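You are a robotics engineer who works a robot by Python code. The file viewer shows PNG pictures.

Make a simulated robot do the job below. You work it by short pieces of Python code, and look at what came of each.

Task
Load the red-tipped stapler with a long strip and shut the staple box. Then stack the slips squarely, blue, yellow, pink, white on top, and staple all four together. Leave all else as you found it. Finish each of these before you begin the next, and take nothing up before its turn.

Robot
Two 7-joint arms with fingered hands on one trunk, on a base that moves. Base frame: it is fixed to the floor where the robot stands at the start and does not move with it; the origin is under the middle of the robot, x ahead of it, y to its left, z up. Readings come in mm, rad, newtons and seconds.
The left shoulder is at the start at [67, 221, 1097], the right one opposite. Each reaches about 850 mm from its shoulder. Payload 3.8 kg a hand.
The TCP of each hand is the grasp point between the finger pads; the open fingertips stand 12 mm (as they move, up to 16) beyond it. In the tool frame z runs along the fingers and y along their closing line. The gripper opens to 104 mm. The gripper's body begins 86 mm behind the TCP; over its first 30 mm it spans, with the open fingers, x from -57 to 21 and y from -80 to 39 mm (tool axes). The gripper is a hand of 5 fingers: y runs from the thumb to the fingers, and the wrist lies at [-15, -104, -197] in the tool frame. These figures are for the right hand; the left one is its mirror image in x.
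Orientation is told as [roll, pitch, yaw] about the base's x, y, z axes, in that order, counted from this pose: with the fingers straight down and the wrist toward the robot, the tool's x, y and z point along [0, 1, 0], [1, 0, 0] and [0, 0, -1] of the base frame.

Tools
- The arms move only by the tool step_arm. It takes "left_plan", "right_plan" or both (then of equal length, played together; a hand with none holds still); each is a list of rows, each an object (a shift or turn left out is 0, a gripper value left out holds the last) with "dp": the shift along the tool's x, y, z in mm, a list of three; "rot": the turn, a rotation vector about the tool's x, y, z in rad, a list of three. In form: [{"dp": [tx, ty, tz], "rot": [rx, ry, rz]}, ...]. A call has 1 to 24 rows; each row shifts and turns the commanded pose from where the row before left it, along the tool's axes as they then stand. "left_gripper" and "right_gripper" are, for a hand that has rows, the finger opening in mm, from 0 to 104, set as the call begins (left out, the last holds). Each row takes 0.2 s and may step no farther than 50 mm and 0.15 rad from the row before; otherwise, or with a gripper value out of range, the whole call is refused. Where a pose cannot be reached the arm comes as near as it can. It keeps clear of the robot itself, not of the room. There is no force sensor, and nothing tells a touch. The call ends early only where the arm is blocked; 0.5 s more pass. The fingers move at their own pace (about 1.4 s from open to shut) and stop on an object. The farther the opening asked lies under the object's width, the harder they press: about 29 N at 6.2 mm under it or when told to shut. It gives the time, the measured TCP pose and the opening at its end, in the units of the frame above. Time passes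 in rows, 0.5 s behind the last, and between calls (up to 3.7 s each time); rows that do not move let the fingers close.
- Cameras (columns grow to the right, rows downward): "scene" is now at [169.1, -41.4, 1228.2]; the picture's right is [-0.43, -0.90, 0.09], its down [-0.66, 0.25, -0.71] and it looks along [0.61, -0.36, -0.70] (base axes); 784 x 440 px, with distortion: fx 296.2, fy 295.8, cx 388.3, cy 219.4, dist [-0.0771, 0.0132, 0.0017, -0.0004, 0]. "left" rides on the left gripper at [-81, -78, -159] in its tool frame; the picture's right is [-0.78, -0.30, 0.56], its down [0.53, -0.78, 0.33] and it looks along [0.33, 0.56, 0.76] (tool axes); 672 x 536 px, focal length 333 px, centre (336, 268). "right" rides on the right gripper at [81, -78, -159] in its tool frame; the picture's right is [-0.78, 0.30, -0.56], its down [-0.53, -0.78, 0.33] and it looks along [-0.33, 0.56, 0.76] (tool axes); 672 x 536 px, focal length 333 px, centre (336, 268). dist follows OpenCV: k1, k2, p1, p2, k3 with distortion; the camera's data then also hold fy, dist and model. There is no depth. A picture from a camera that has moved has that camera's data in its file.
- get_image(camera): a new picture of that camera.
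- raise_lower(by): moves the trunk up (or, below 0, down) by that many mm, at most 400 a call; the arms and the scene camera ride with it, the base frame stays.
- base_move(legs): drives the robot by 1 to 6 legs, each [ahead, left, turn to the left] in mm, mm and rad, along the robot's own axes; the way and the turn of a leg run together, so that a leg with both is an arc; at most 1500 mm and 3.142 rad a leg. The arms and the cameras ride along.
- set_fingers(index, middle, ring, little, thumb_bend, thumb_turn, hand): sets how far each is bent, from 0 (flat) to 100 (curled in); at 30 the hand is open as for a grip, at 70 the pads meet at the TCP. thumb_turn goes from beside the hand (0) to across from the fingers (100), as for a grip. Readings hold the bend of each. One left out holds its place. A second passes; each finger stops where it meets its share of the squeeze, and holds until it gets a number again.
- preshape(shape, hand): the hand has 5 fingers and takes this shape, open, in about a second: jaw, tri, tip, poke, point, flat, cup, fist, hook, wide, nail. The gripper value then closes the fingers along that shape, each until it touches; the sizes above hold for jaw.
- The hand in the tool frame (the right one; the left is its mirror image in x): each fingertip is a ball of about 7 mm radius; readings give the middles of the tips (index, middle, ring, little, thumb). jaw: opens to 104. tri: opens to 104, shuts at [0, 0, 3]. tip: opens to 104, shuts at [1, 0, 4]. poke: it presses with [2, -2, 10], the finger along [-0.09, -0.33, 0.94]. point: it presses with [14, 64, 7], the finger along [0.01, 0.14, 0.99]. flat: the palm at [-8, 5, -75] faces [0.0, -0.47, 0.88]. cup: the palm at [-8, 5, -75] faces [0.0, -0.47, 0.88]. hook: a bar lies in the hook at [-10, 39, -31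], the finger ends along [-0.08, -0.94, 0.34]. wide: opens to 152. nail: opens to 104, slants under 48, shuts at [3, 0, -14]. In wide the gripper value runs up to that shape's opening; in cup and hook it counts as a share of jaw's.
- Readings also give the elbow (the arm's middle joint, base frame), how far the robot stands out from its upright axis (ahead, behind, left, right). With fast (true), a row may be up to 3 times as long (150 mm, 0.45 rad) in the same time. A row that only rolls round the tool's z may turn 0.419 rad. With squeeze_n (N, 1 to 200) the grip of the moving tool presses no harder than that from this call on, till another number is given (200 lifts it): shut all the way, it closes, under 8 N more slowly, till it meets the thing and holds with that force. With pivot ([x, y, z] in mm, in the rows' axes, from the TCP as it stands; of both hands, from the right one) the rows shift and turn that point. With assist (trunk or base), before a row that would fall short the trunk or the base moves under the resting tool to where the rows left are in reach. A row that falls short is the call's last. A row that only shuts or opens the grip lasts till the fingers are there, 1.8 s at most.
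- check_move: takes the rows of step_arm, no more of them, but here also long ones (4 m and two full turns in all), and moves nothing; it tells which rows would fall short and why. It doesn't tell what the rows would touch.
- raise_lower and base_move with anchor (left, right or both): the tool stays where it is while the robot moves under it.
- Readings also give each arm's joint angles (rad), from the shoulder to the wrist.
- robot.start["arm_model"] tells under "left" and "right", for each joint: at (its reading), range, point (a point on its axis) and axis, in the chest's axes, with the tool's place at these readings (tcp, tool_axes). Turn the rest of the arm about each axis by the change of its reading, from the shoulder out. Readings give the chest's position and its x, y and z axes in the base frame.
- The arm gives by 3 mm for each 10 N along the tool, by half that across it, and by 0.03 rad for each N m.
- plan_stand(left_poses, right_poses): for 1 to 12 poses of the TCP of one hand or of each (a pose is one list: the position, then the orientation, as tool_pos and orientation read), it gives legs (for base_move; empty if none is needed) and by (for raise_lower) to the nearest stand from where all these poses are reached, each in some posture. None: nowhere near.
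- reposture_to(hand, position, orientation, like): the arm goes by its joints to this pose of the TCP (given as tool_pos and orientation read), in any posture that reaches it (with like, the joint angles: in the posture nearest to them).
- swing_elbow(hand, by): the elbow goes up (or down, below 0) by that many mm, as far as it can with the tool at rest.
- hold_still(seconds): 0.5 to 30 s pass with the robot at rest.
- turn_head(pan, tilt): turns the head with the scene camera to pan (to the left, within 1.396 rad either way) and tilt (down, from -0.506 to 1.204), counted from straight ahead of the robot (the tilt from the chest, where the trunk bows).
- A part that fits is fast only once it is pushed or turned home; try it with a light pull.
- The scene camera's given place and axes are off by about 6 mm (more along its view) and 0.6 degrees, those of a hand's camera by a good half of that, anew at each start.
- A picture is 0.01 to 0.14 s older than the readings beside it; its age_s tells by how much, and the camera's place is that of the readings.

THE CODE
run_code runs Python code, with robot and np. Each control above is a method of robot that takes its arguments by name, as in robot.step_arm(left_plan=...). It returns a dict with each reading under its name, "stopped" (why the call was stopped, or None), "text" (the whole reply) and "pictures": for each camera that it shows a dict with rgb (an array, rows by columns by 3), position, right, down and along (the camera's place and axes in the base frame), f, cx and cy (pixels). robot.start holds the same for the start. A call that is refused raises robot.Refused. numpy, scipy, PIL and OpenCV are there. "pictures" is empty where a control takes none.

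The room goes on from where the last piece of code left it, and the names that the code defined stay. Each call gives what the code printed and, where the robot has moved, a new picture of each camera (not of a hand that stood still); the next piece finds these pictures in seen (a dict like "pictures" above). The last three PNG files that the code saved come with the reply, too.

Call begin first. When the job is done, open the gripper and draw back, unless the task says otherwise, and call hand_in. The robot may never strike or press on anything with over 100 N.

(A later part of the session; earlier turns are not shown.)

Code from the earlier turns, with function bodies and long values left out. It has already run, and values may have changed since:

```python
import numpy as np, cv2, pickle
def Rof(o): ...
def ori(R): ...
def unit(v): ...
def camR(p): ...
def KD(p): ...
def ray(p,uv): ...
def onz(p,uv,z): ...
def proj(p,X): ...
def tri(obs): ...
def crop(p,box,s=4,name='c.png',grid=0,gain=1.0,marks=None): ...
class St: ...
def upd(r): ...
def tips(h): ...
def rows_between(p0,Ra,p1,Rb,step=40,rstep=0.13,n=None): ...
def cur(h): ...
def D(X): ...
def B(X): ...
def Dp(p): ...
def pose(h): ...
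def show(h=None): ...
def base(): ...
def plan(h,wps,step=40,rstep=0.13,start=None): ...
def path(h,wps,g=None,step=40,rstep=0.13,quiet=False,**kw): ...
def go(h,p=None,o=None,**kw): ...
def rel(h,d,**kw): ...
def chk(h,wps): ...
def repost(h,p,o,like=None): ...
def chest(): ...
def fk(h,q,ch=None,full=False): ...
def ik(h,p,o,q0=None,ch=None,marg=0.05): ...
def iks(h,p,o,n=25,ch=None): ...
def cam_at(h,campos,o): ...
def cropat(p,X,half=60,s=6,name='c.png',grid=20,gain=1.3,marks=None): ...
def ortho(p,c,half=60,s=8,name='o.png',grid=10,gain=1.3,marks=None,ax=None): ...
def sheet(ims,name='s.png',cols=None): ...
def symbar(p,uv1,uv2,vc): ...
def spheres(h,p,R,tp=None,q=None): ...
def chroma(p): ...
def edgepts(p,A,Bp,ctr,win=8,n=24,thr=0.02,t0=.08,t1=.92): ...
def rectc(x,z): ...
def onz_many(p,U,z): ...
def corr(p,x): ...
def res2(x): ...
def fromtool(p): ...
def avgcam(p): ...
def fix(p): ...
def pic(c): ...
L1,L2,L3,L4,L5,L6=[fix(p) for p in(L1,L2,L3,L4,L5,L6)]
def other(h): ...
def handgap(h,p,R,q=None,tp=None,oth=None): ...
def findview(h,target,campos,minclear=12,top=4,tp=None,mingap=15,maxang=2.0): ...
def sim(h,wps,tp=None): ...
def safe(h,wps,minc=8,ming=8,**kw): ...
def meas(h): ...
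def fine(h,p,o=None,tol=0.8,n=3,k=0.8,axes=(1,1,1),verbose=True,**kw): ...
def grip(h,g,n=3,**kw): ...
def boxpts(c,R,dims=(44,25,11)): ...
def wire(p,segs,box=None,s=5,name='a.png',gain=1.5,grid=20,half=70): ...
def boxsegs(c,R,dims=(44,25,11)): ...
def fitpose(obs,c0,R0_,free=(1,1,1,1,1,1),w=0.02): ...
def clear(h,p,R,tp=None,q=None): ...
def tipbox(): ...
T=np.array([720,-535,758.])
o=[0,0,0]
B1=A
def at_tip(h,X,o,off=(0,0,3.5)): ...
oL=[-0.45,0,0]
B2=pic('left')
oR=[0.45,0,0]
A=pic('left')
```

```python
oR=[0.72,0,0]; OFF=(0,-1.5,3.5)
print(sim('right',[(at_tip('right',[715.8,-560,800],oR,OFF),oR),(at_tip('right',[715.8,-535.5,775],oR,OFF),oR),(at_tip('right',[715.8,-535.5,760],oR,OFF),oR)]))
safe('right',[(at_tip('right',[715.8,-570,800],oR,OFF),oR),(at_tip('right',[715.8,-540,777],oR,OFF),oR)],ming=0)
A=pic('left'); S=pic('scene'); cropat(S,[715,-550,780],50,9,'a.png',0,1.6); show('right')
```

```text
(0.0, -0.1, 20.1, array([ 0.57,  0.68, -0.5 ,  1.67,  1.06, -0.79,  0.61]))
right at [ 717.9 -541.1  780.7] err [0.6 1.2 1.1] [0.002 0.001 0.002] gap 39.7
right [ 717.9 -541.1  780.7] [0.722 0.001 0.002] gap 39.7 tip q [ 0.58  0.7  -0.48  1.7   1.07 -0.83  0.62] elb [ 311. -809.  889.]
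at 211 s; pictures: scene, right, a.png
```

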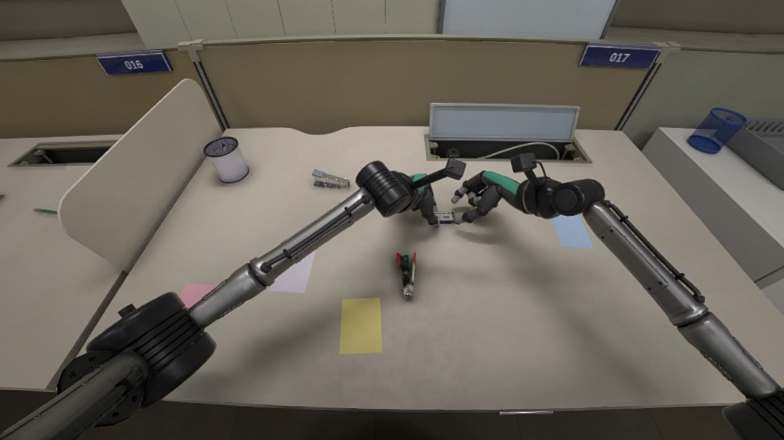

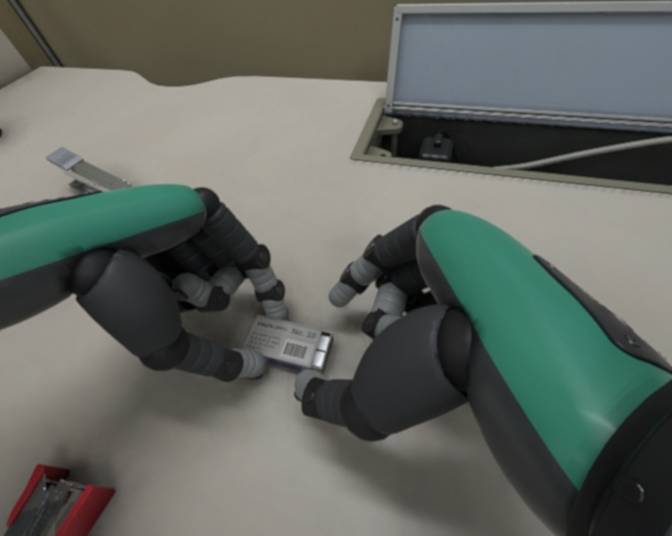

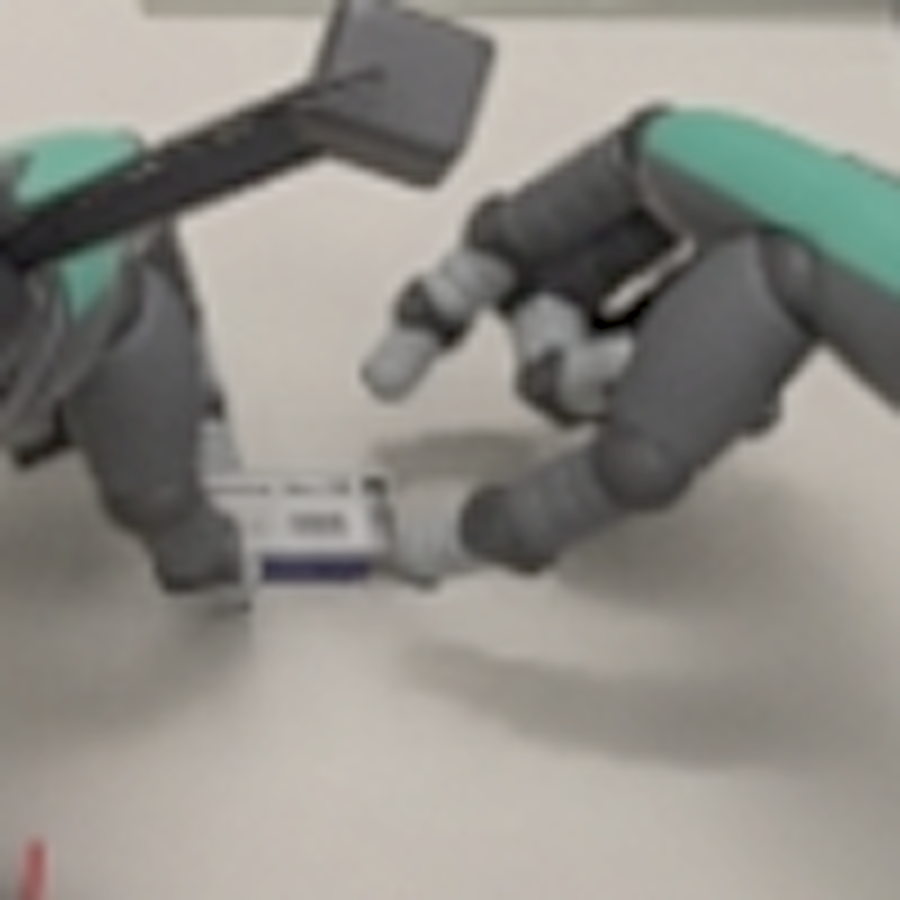

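```python
oR=[0.63,0,0]
fine('right',at_tip('right',[715.8,-535.3,769],oR,OFF),oR,tol=1); rel('right',[0,0,-8],step=4); fine('right',at_tip('right',[715.8,-535.3,759],oR,OFF),oR,tol=0.7)
grip('right',0,10,squeeze_n=4)
A=pic('left'); ortho(A,[716,-525,761],(50,30),11,'a.png',5,1.6); print(tips('right')[[0,4]])
```

```text
right fine [ 717.5 -537.8  772.3] err [ 0.2 -0.5  0.5] [-0.001  0.001  0.003] it 0 cmd [ 717.3 -537.4  771.8]
right at [ 718.  -536.8  763.4] err [ 0.7  0.5 -0.4] [-0.     0.     0.003] gap 39.7
right at [ 716.7 -536.6  763. ] err [0.  1.  3.1] [ 0.    -0.001  0.003] gap 39.6
right fine [ 716.8 -536.6  763.1] err [-0.5  0.7  1.3] [-0.001 -0.001  0.002] it 3 cmd [ 716.6 -537.7  759.9]
right gap 18.9 idx [1.6, 15.1, 4.0] thumb [1.1, -18.9, 3.3] pos [ 716.8 -536.9  762.7]
[[ 731.895 -533.196  760.411]
 [ 697.898 -534.114  760.682]]
at 217 s; pictures: scene, right, a.png
```

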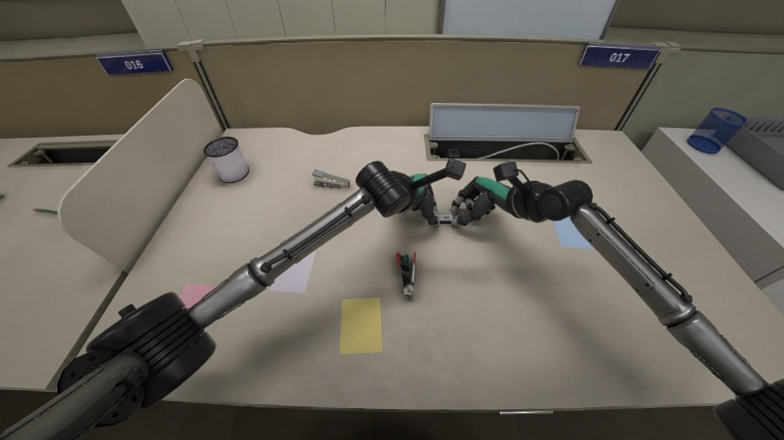

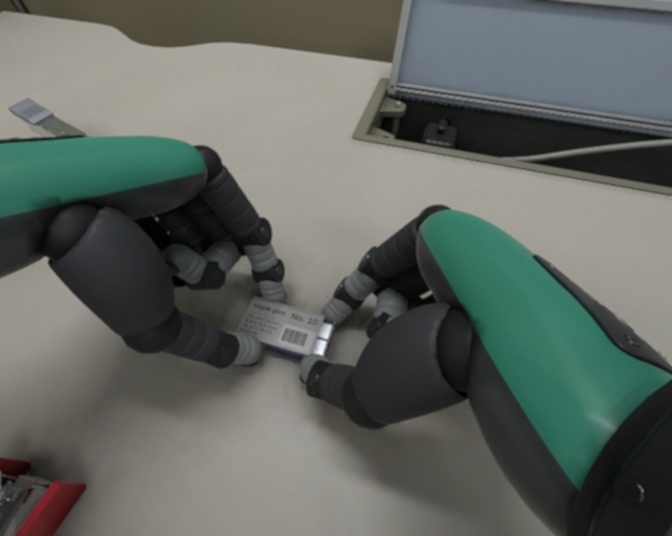

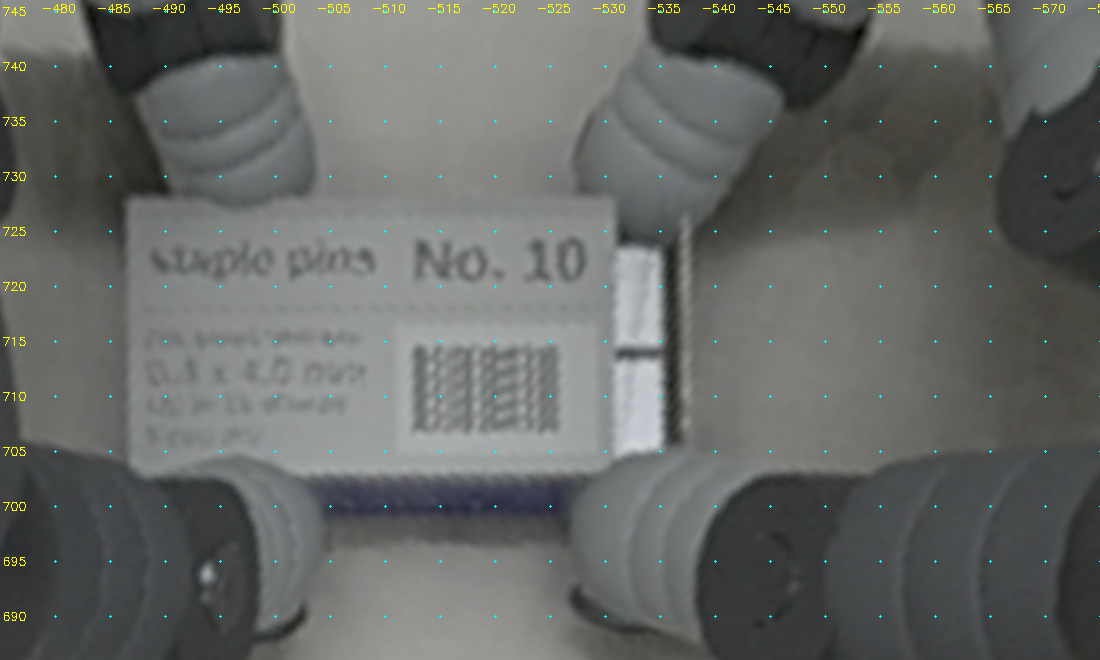

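```python
rel('right',[0,0,2.5]); rel('right',[0,-10,0],step=2)
A=pic('left'); ortho(A,[716,-535,761],(55,25),11,'a.png',5,1.6); print(tips('right')[[0,4]])
```

```text
right at [ 717.6 -538.   763.3] err [ 1.  -0.3  0.9] [-0.     0.     0.003] gap 18.3
right at [ 717.1 -547.5  764.2] err [0.4 0.2 1.8] [-0.     0.     0.003] gap 17.7
[[ 732.871 -544.351  760.778]
 [ 697.369 -543.813  762.609]]
at 219 s; pictures: scene, right, a.png
```

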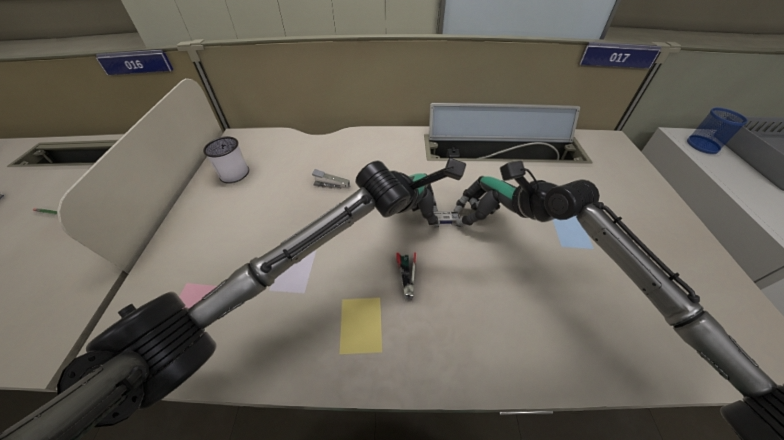

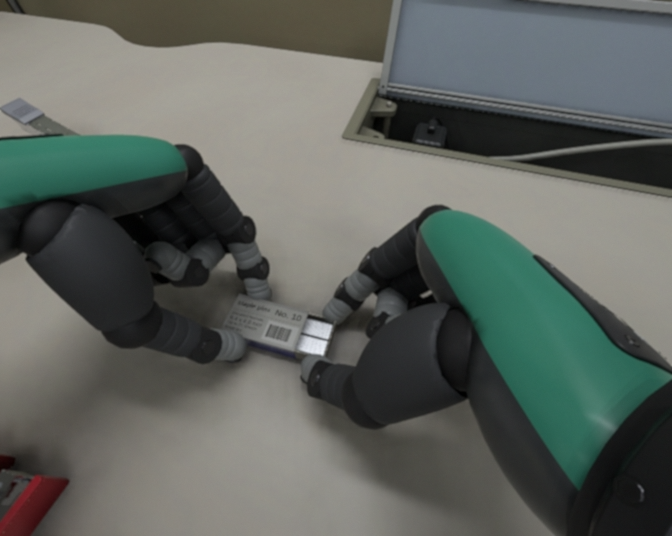

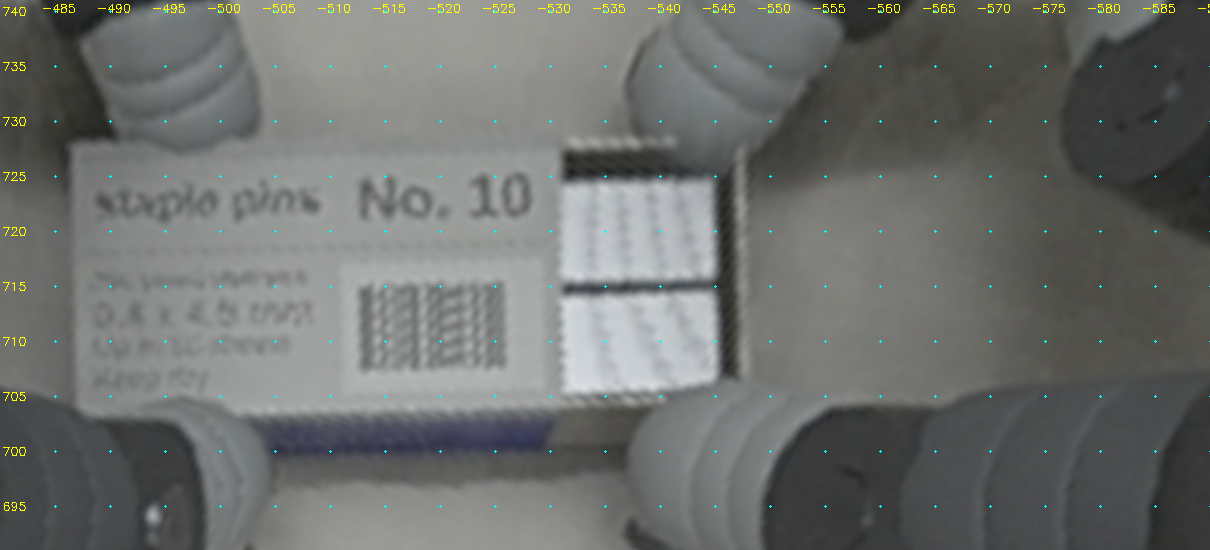

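```python
rel('right',[-0.5,-8,-0.5],step=2); A=pic('left'); o1=ortho(A,[716,-535,761],(55,22),11,None,5,1.6)
rel('right',[0,-8,0],step=2); A=pic('left'); o2=ortho(A,[716,-535,761],(55,22),11,None,5,1.6); sheet([o1,o2],'a.png',1)
```

```text
right at [ 715.6 -556.6  763.2] err [-0.5 -0.9  1.3] [ 0.    -0.001  0.003] gap 17.7
right at [ 718.2 -564.5  764.4] err [ 2.  -0.9  2.5] [-0.002 -0.001  0.002] gap 17.7
at 221 s; pictures: scene, right, a.png
```

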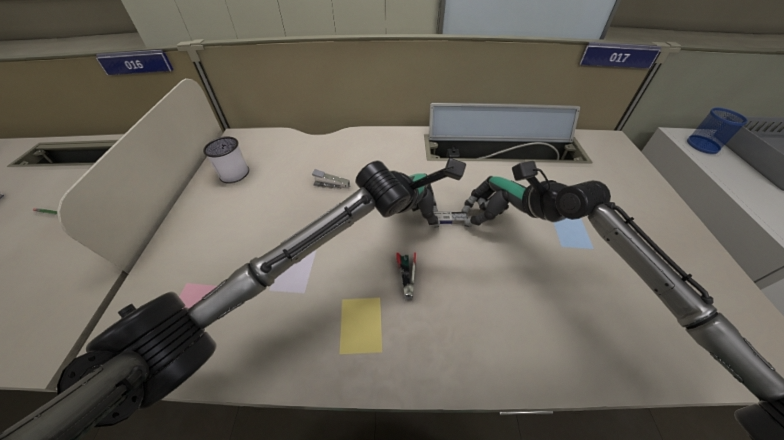

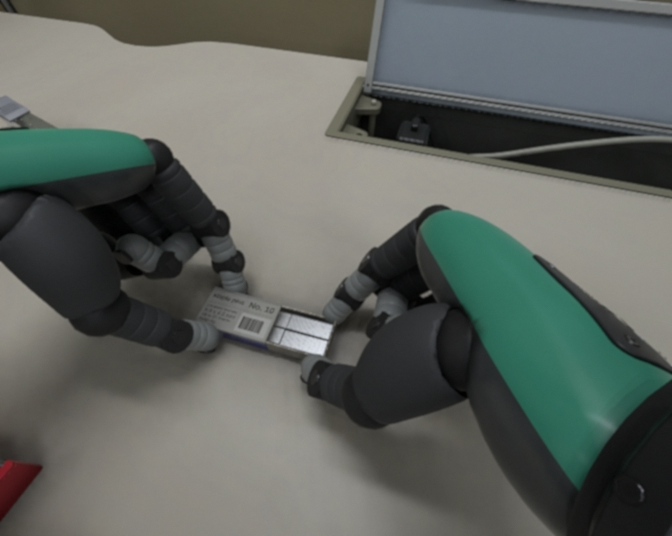

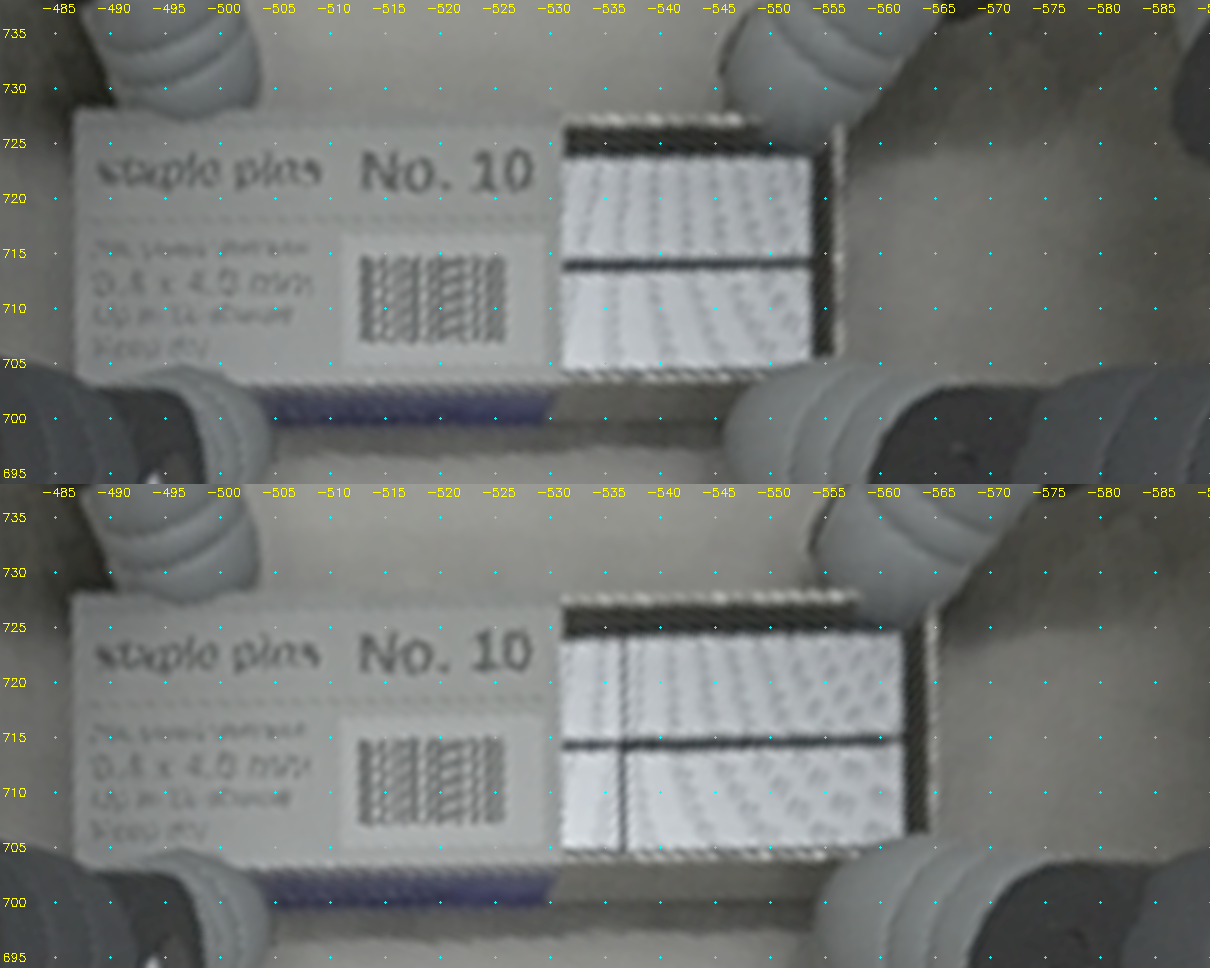

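```python
rel('right',[0,-3,0],step=1.5); A=pic('left'); o1=ortho(A,[716,-535,761],(55,22),11,None,5,1.6)
grip('right',40); rel('right',[0,-5,25],step=10)
safe('right',[([700,-680,850],[0.4,0,0.2])])
grip('left',42); rel('left',[0,3,25],step=10)
A=pic('left'); o2=ortho(A,[716,-535,755.7],(55,22),11,None,5,1.6); sheet([o1,o2],'a.png',1)
T=np.array([716,-545,756.])
for c in ([-15,-60,130],[-20,-90,110],[-30,-30,130]):
    print(c); 
    for v in findview('left',T,T+c,minclear=15,top=2): print('  ',v)
```

```text
right at [ 717.5 -567.1  762.5] err [ 1.3 -0.5  0.6] [-0.002 -0.002  0.003] gap 17.7
right gap 41.1 idx [0.4, 27.2, 3.5] thumb [-0.1, -28.3, 2.7] pos [ 717.5 -567.1  762.5]
right at [ 716.8 -573.3  787.8] err [ 0.7 -1.6  0.9] [-0.002 -0.002  0.003] gap 41.1
right at [ 700.7 -680.1  852. ] err [ 0.7 -0.1  2. ] [-0.004 -0.003  0.005] gap 41.1
left gap 45.1 idx [0.6, 28.1, 2.9] thumb [0.1, -30.5, 3.0] pos [ 718.5 -495.1  761.5]
left at [ 720.1 -491.6  787.3] err [-0.1  0.2  0.3] [-0.005 -0.002  0.002] gap 43.3
[-15, -60, 130]
   (1.11, array([ 792.9, -462.9,  789.6]), array([ 0.411, -0.191,  0.045]), (590, 440), 22, 40, array([ 1.33, -0.21, -1.29,  0.81,  0.08, -1.43,  1.  ]))
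   (1.13, array([ 773.9, -450. ,  793.3]), array([ 0.378, -0.271,  0.233]), (590, 440), 24, 40, array([ 1.28, -0.2 , -1.28,  0.89, -0.03, -1.59,  1.17]))
[-20, -90, 110]
[-30, -30, 130]
   (1.33, array([ 711.3, -408.3,  788.6]), array([0.648, 0.298, 0.161]), (580, 120), 20, 71, array([ 1.41, -0.2 , -1.31,  0.77,  0.46, -1.79,  0.72]))
   (1.51, array([ 738.7, -411.5,  794.2]), array([ 0.697,  0.338, -0.014]), (580, 120), 24, 71, array([ 1.46, -0.28, -1.36,  0.6 ,  0.49, -1.65,  0.5 ]))
at 230 s; pictures: scene, right, left, a.png
```

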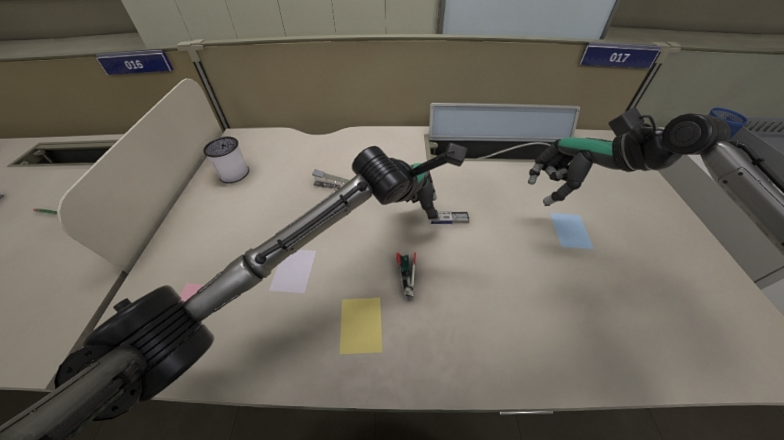

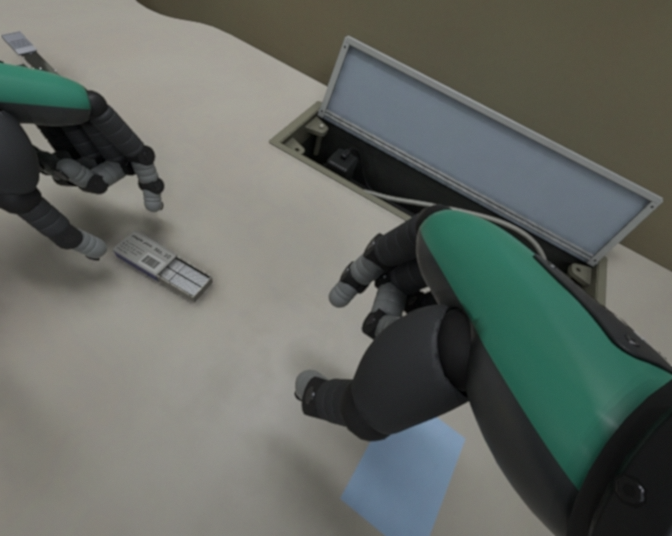

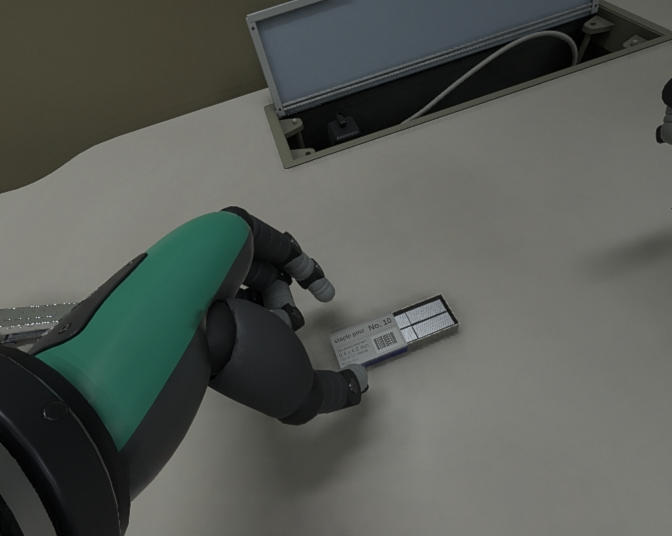

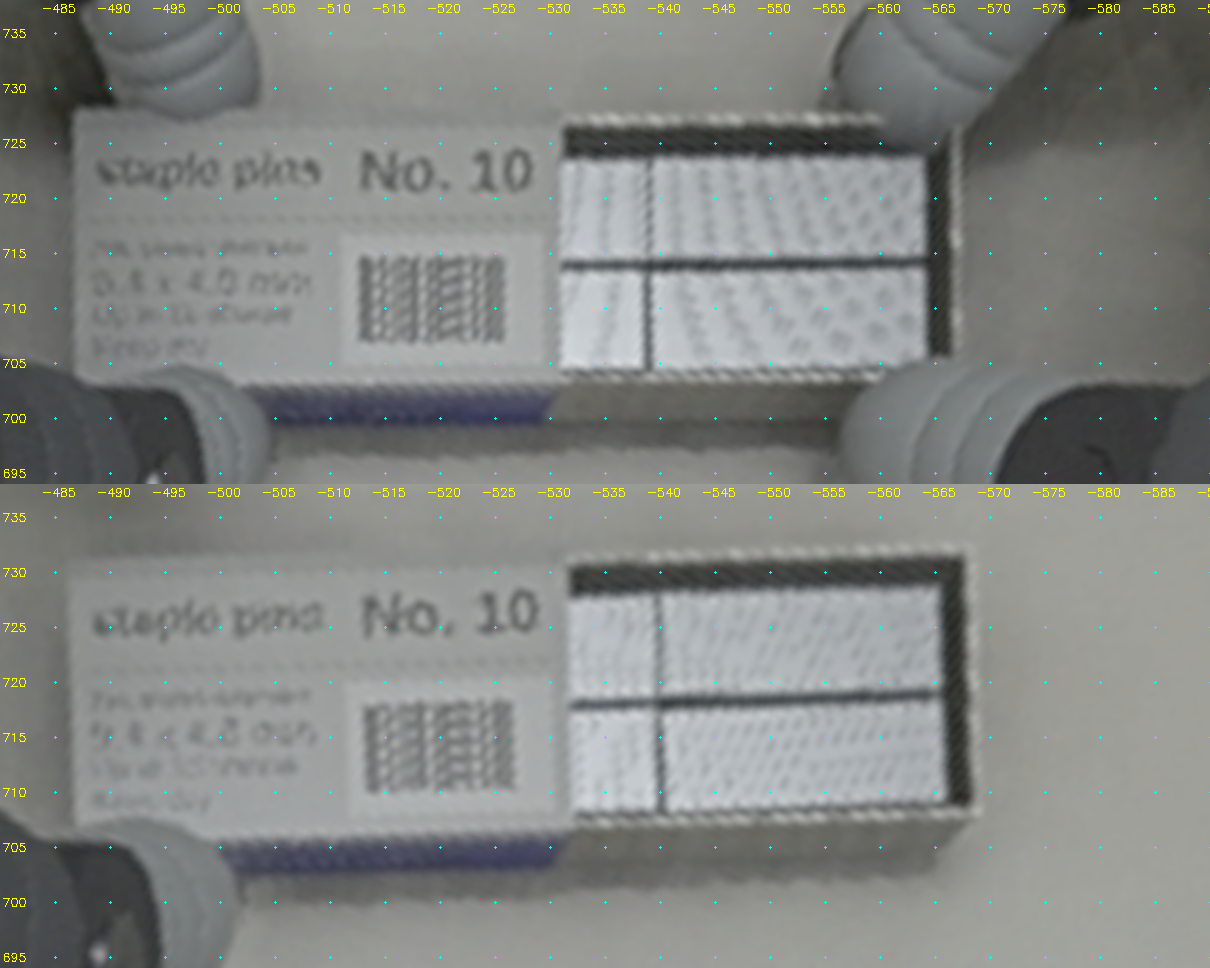

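```python
safe('right',[([640,-760,880],[0.4,0,0.2])])
grip('left',10)
for c in ([-15,-70,130],[-10,-90,130]):
    print(c); 
    vs=findview('left',T,T+c,minclear=15,top=3)
    for v in vs: print('  ',v)
safe('left',[([770,-470,810],[0,0,0]),([785,-468,783],[0.45,-0.15,0.1])])
A=pic('left'); print(A['position']); ortho(A,[716,-540,755.7],(35,22),16,'a.png',5,1.3); cropat(A,[716,-540,756],70,7,'b.png',10,1.4)
```

```text
right at [ 640.2 -760.6  880.5] err [ 0.2 -0.6  0.5] [ 0.002 -0.005  0.002] gap 41.1
left gap 7.1 idx [-1.4, 12.2, 3.4] thumb [-0.3, -12.3, 3.1] pos [ 720.  -491.8  787.2]
[-15, -70, 130]
   (1.16, array([ 767.2, -465.7,  779.9]), array([ 0.323, -0.209,  0.26 ]), (520, 420), 15, 102, array([ 1.28, -0.25, -1.25,  0.82,  0.01, -1.56,  1.19]))
   (1.21, array([ 783.8, -460.8,  800.6]), array([ 0.461, -0.234,  0.119]), (590, 440), 36, 102, array([ 1.34, -0.27, -1.31,  0.76,  0.03, -1.52,  1.05]))
   (1.25, array([ 750.2, -457.7,  782.2]), array([ 0.27 , -0.291,  0.448]), (520, 420), 17, 102, array([ 1.23, -0.26, -1.23,  0.85, -0.1 , -1.69,  1.36]))
[-10, -90, 130]
left at [ 783.3 -468.9  783.2] err [-1.7 -0.9  0.2] [-0.003  0.004 -0.001] gap 7.1
[ 704.099 -620.999  878.689]
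at 236 s; pictures: scene, right, left, a.png, b.png
```

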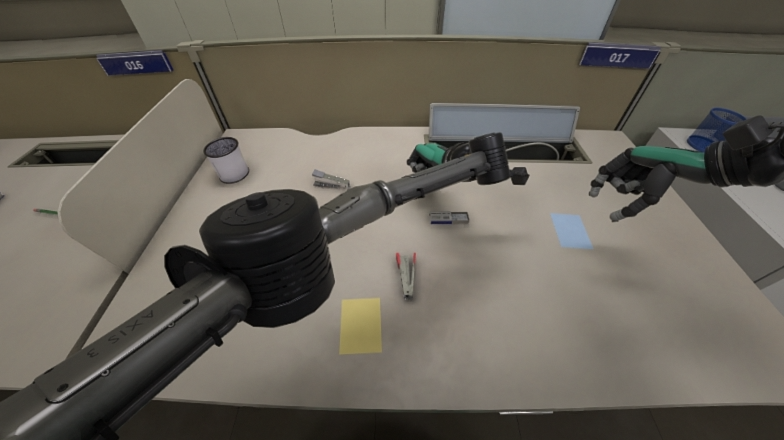

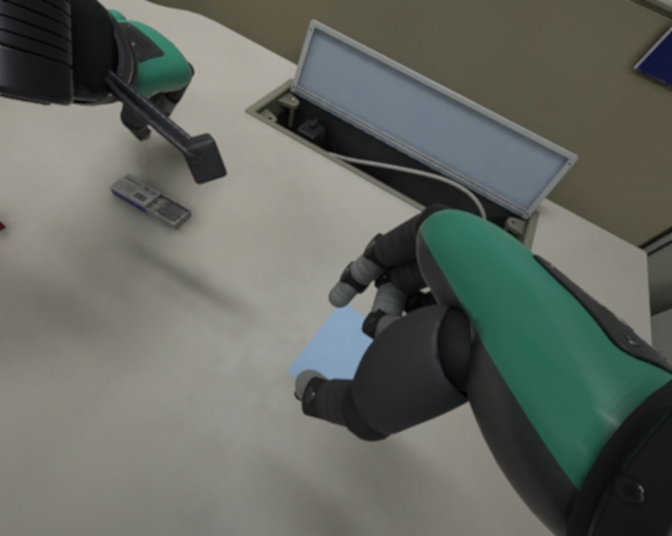

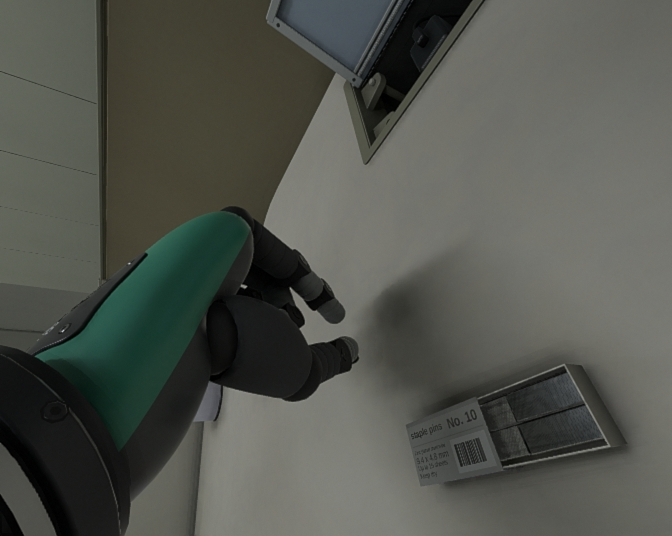

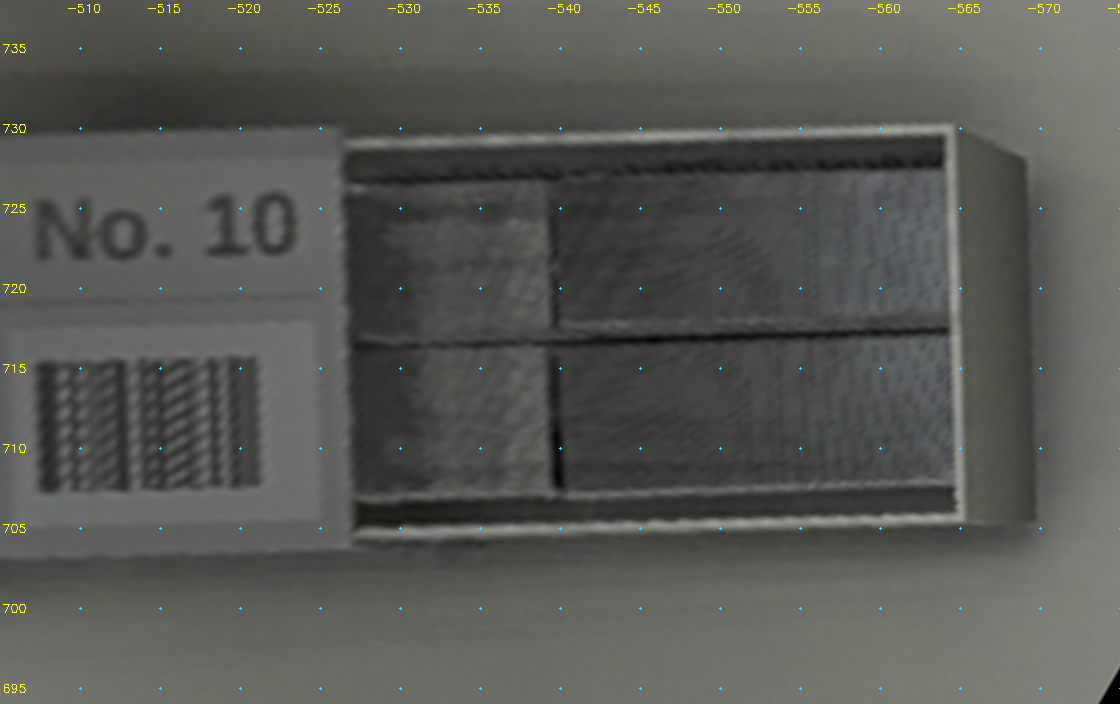

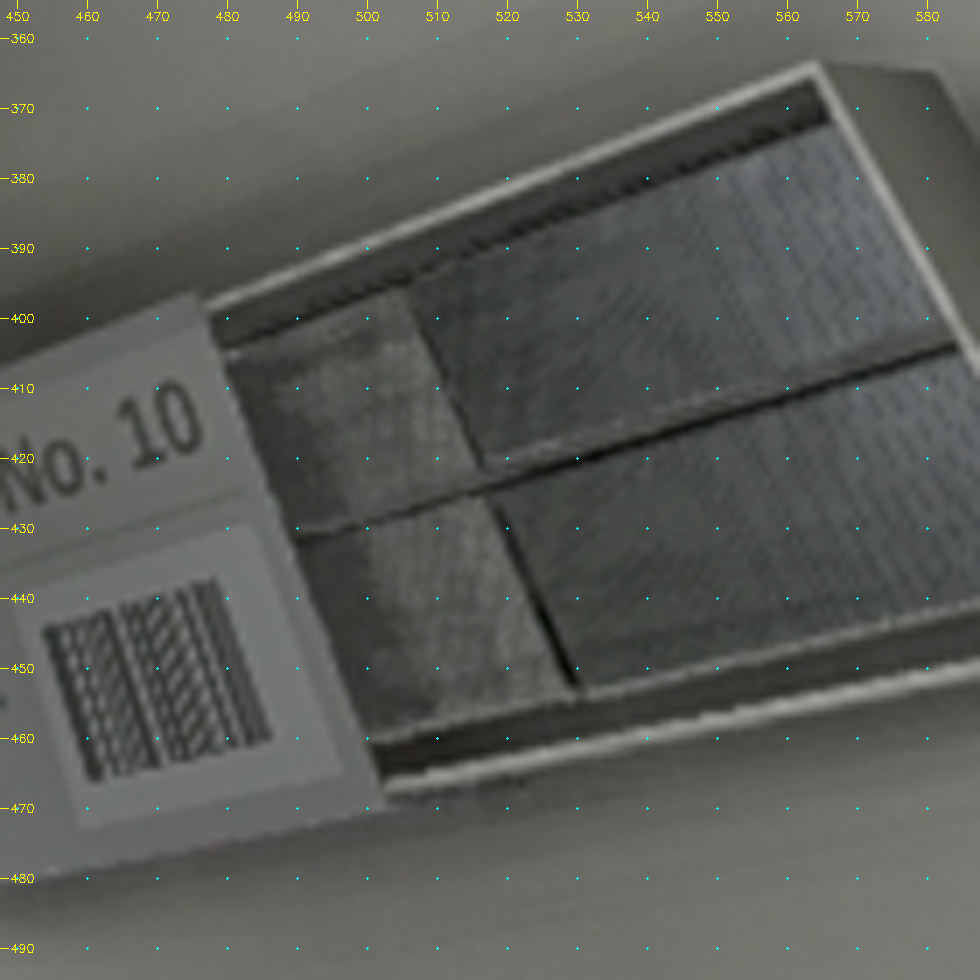

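```python
safe('left',[([740,-400,830],[0,0,0])])
SV=[]
T=np.array([585,-434,759.])
for c in ([-10,0,150],[25,95,95],[70,40,120],[-10,-80,130]):
    vs=findview('left',T,T+c,minclear=24,top=2); print(c,vs)
```

```text
left at [ 738.6 -399.2  830.2] err [-1.4  0.8  0.2] [-0.005  0.001  0.   ] gap 7.1
[-10, 0, 150] []
[25, 95, 95] [(2.94, array([ 650.5, -522.4,  802.5]), array([-0.106, -0.849, -1.7  ]), (590, 440), 32, 215, array([ 1.68,  0.11, -2.39,  0.89,  0.74,  1.2 ,  0.94]))]
[70, 40, 120] [(1.51, array([ 476.8, -397.7,  800.5]), array([0.99 , 1.103, 1.691]), (480, 130), 26, 319, array([ 1.1 ,  0.52, -1.13,  1.62,  1.73, -1.85,  1.96])), (1.54, array([ 478.9, -354.1,  806.1]), array([1.017, 0.976, 1.523]), (580, 120), 35, 319, array([ 1.38,  0.54, -1.45,  1.56,  1.87, -1.89,  1.83]))]
[-10, -80, 130] [(0.48, array([ 684.6, -384.1,  794. ]), array([ 0.539,  0.002, -0.226]), (590, 440), 31, 214, array([ 1.44,  0.29, -1.56,  1.65,  0.44, -1.65,  0.94])), (0.6, array([ 670.6, -367.8,  802.9]), array([ 0.541, -0.103, -0.056]), (590, 440), 40, 214, array([ 1.42,  0.3 , -1.58,  1.71,  0.36, -1.8 ,  1.12]))]
at 237 s; pictures: scene, left
```

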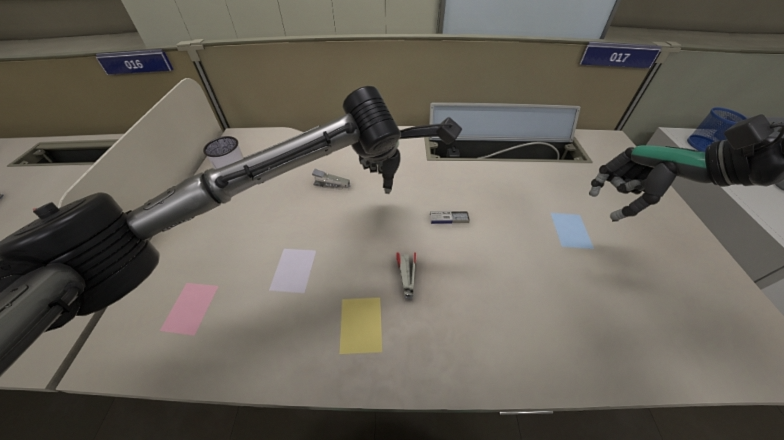

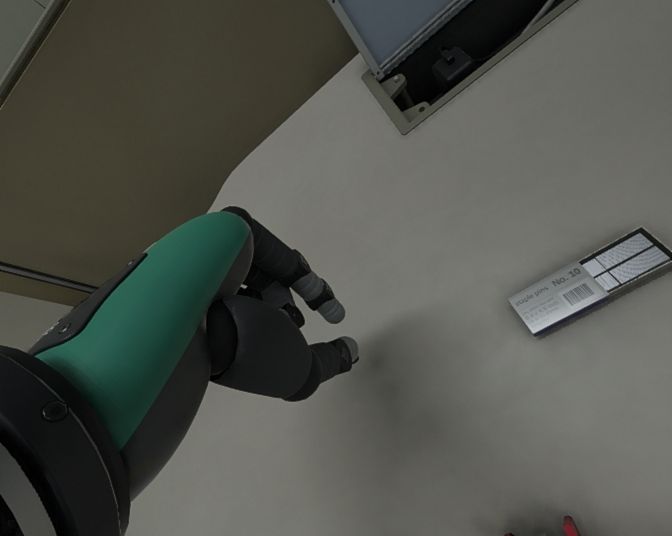

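```python
for p,o in [([684,-384,794],[0.54,0,-0.226]),([660,-375,795],[0,0,-0.3]),([640,-420,800],[-0.5,0,-0.5])]:
    if safe('left',[(p,o)],minc=20): SV.append(pic('left')); print(SV[-1]['position'])
for i,p in enumerate(SV): cropat(p,[580,-434,759],125,4,'abc'[i]+'.png',20,1.5)
```

```text
left at [ 682.8 -382.8  796.2] err [-1.2  1.2  2.2] [-0.004 -0.    -0.007] gap 7.1
[ 569.724 -513.023  890.758]
left at [ 658.4 -374.6  794.5] err [-1.6  0.4 -0.5] [ 0.    -0.002  0.   ] gap 7.1
[ 558.246 -429.782  953.94 ]
left at [ 636.7 -420.4  799.9] err [-3.3 -0.4 -0.1] [-0.004 -0.003 -0.   ] gap 7.1
[ 569.586 -377.24   980.394]
at 242 s; pictures: scene, left, a.png, b.png, c.png
```

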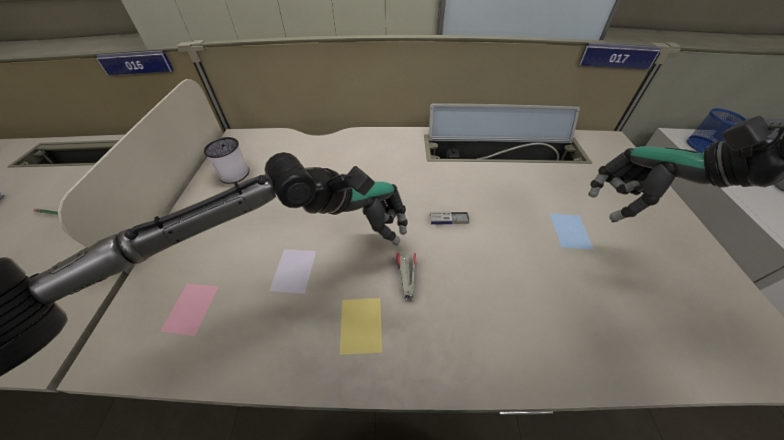

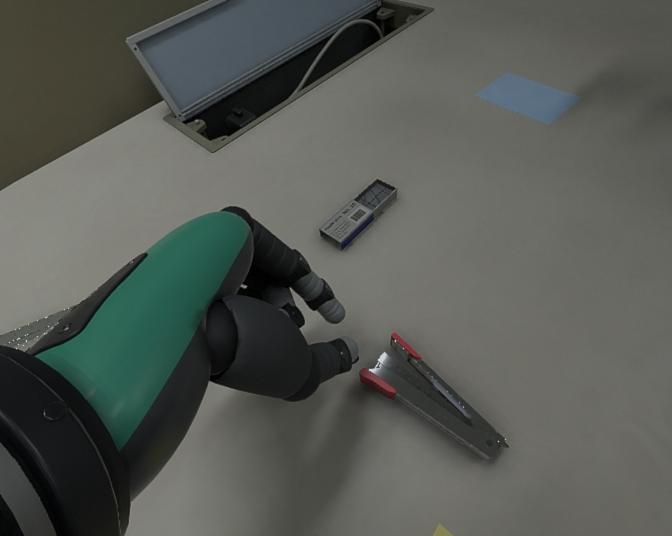

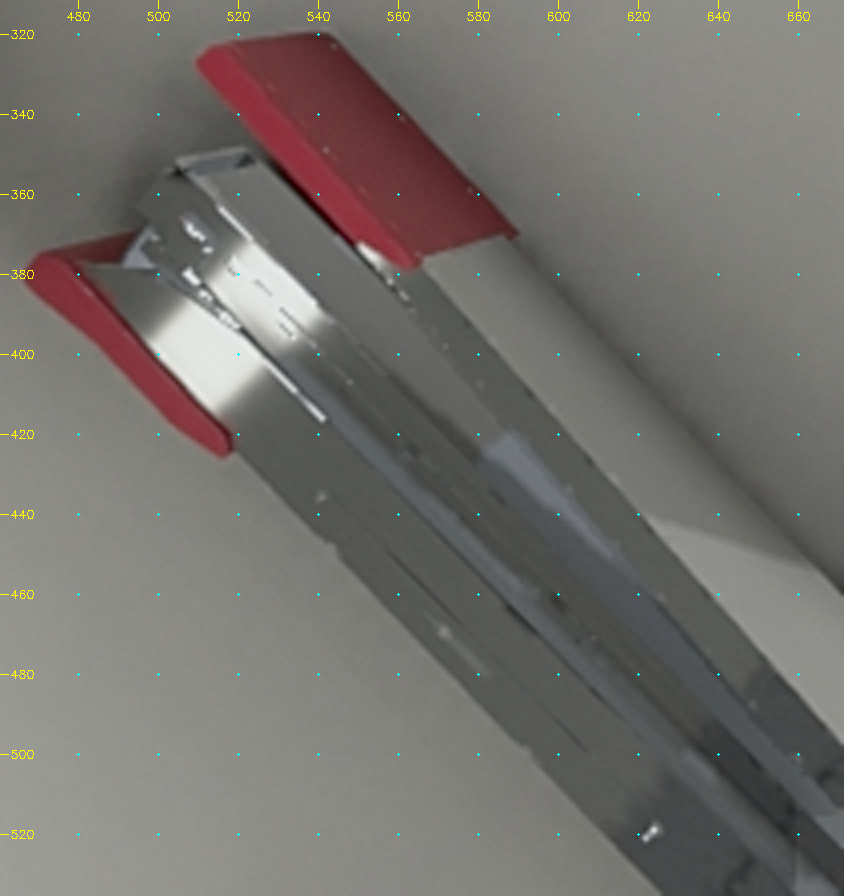

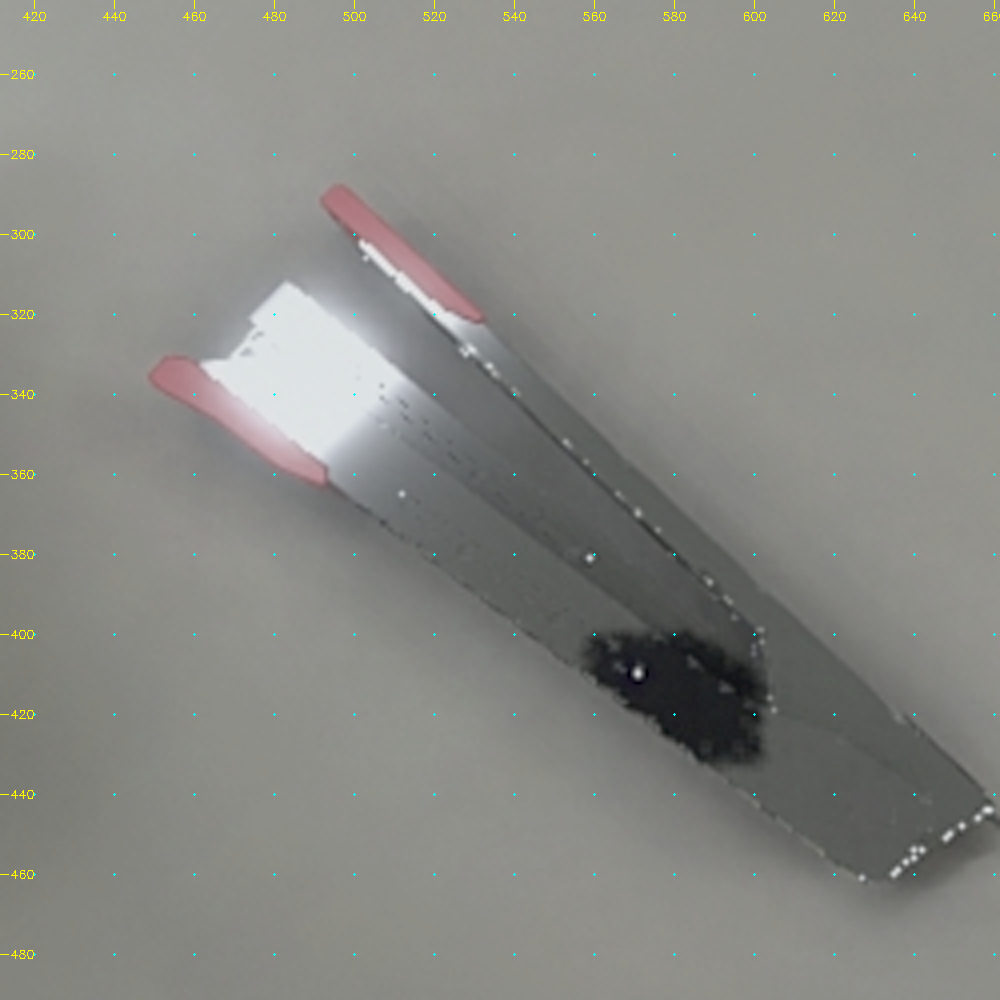

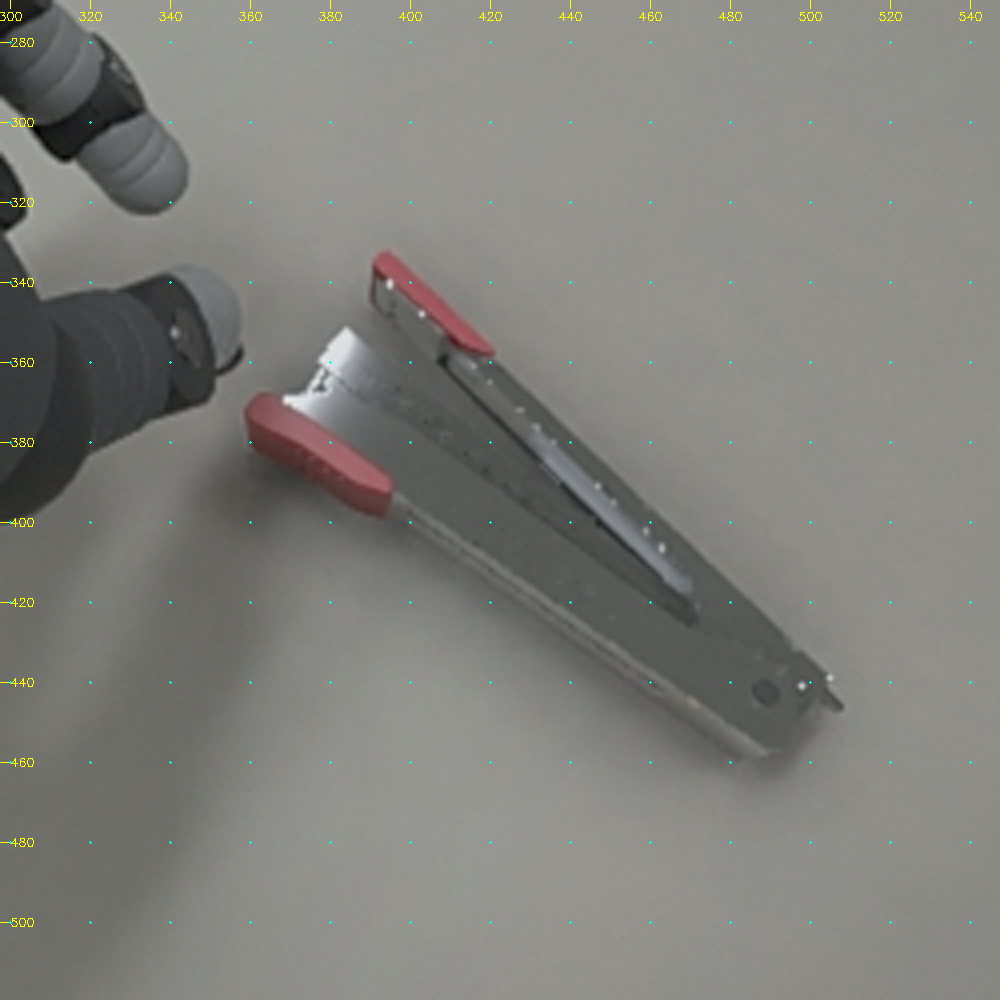

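```python
a,b,c=SV
print('base red rear top',tri([(a,(564,378.5)),(b,(532,321)),(c,(420.5,357.5))]))
print('cap red rear top',tri([(a,(518,424)),(b,(493.5,361.5)),(c,(395.5,391))]))
print('mag nose',tri([(a,(504.5,353)),(b,(483.5,311.5)),(c,(384,351.3))]))
print('base red rear low',onz(a,(590,370),750.3),'mag nose low',[onz(a,(524,348),z) for z in (752,753,754)])
print('pin',tri([(c,(489,442.5)),(L3,(592.7,420.6))]))
sheet([ortho(b,[582,-434,766],(26,50),10,None,5),ortho(c,[582,-434,766],(26,50),10,None,5)],'a.png')
```

```text
base red rear top (array([ 594.607, -449.044,  769.118]), [0.1, 0.2, 0.1])
cap red rear top (array([ 593.61 , -422.322,  768.992]), [0.3, 0.2, 0.1])
mag nose (array([ 614.577, -437.65 ,  766.912]), [0.1, 0.2, 0.2])
base red rear low [ 595.184 -448.767  750.3  ] mag nose low [array([ 615.622, -437.044,  752.   ]), array([ 615.291, -437.592,  753.   ]), array([ 614.961, -438.139,  754.   ])]
pin (array([ 540.154, -434.938,  769.553]), [0.5, 0.5])
at 242 s; pictures: a.png
```

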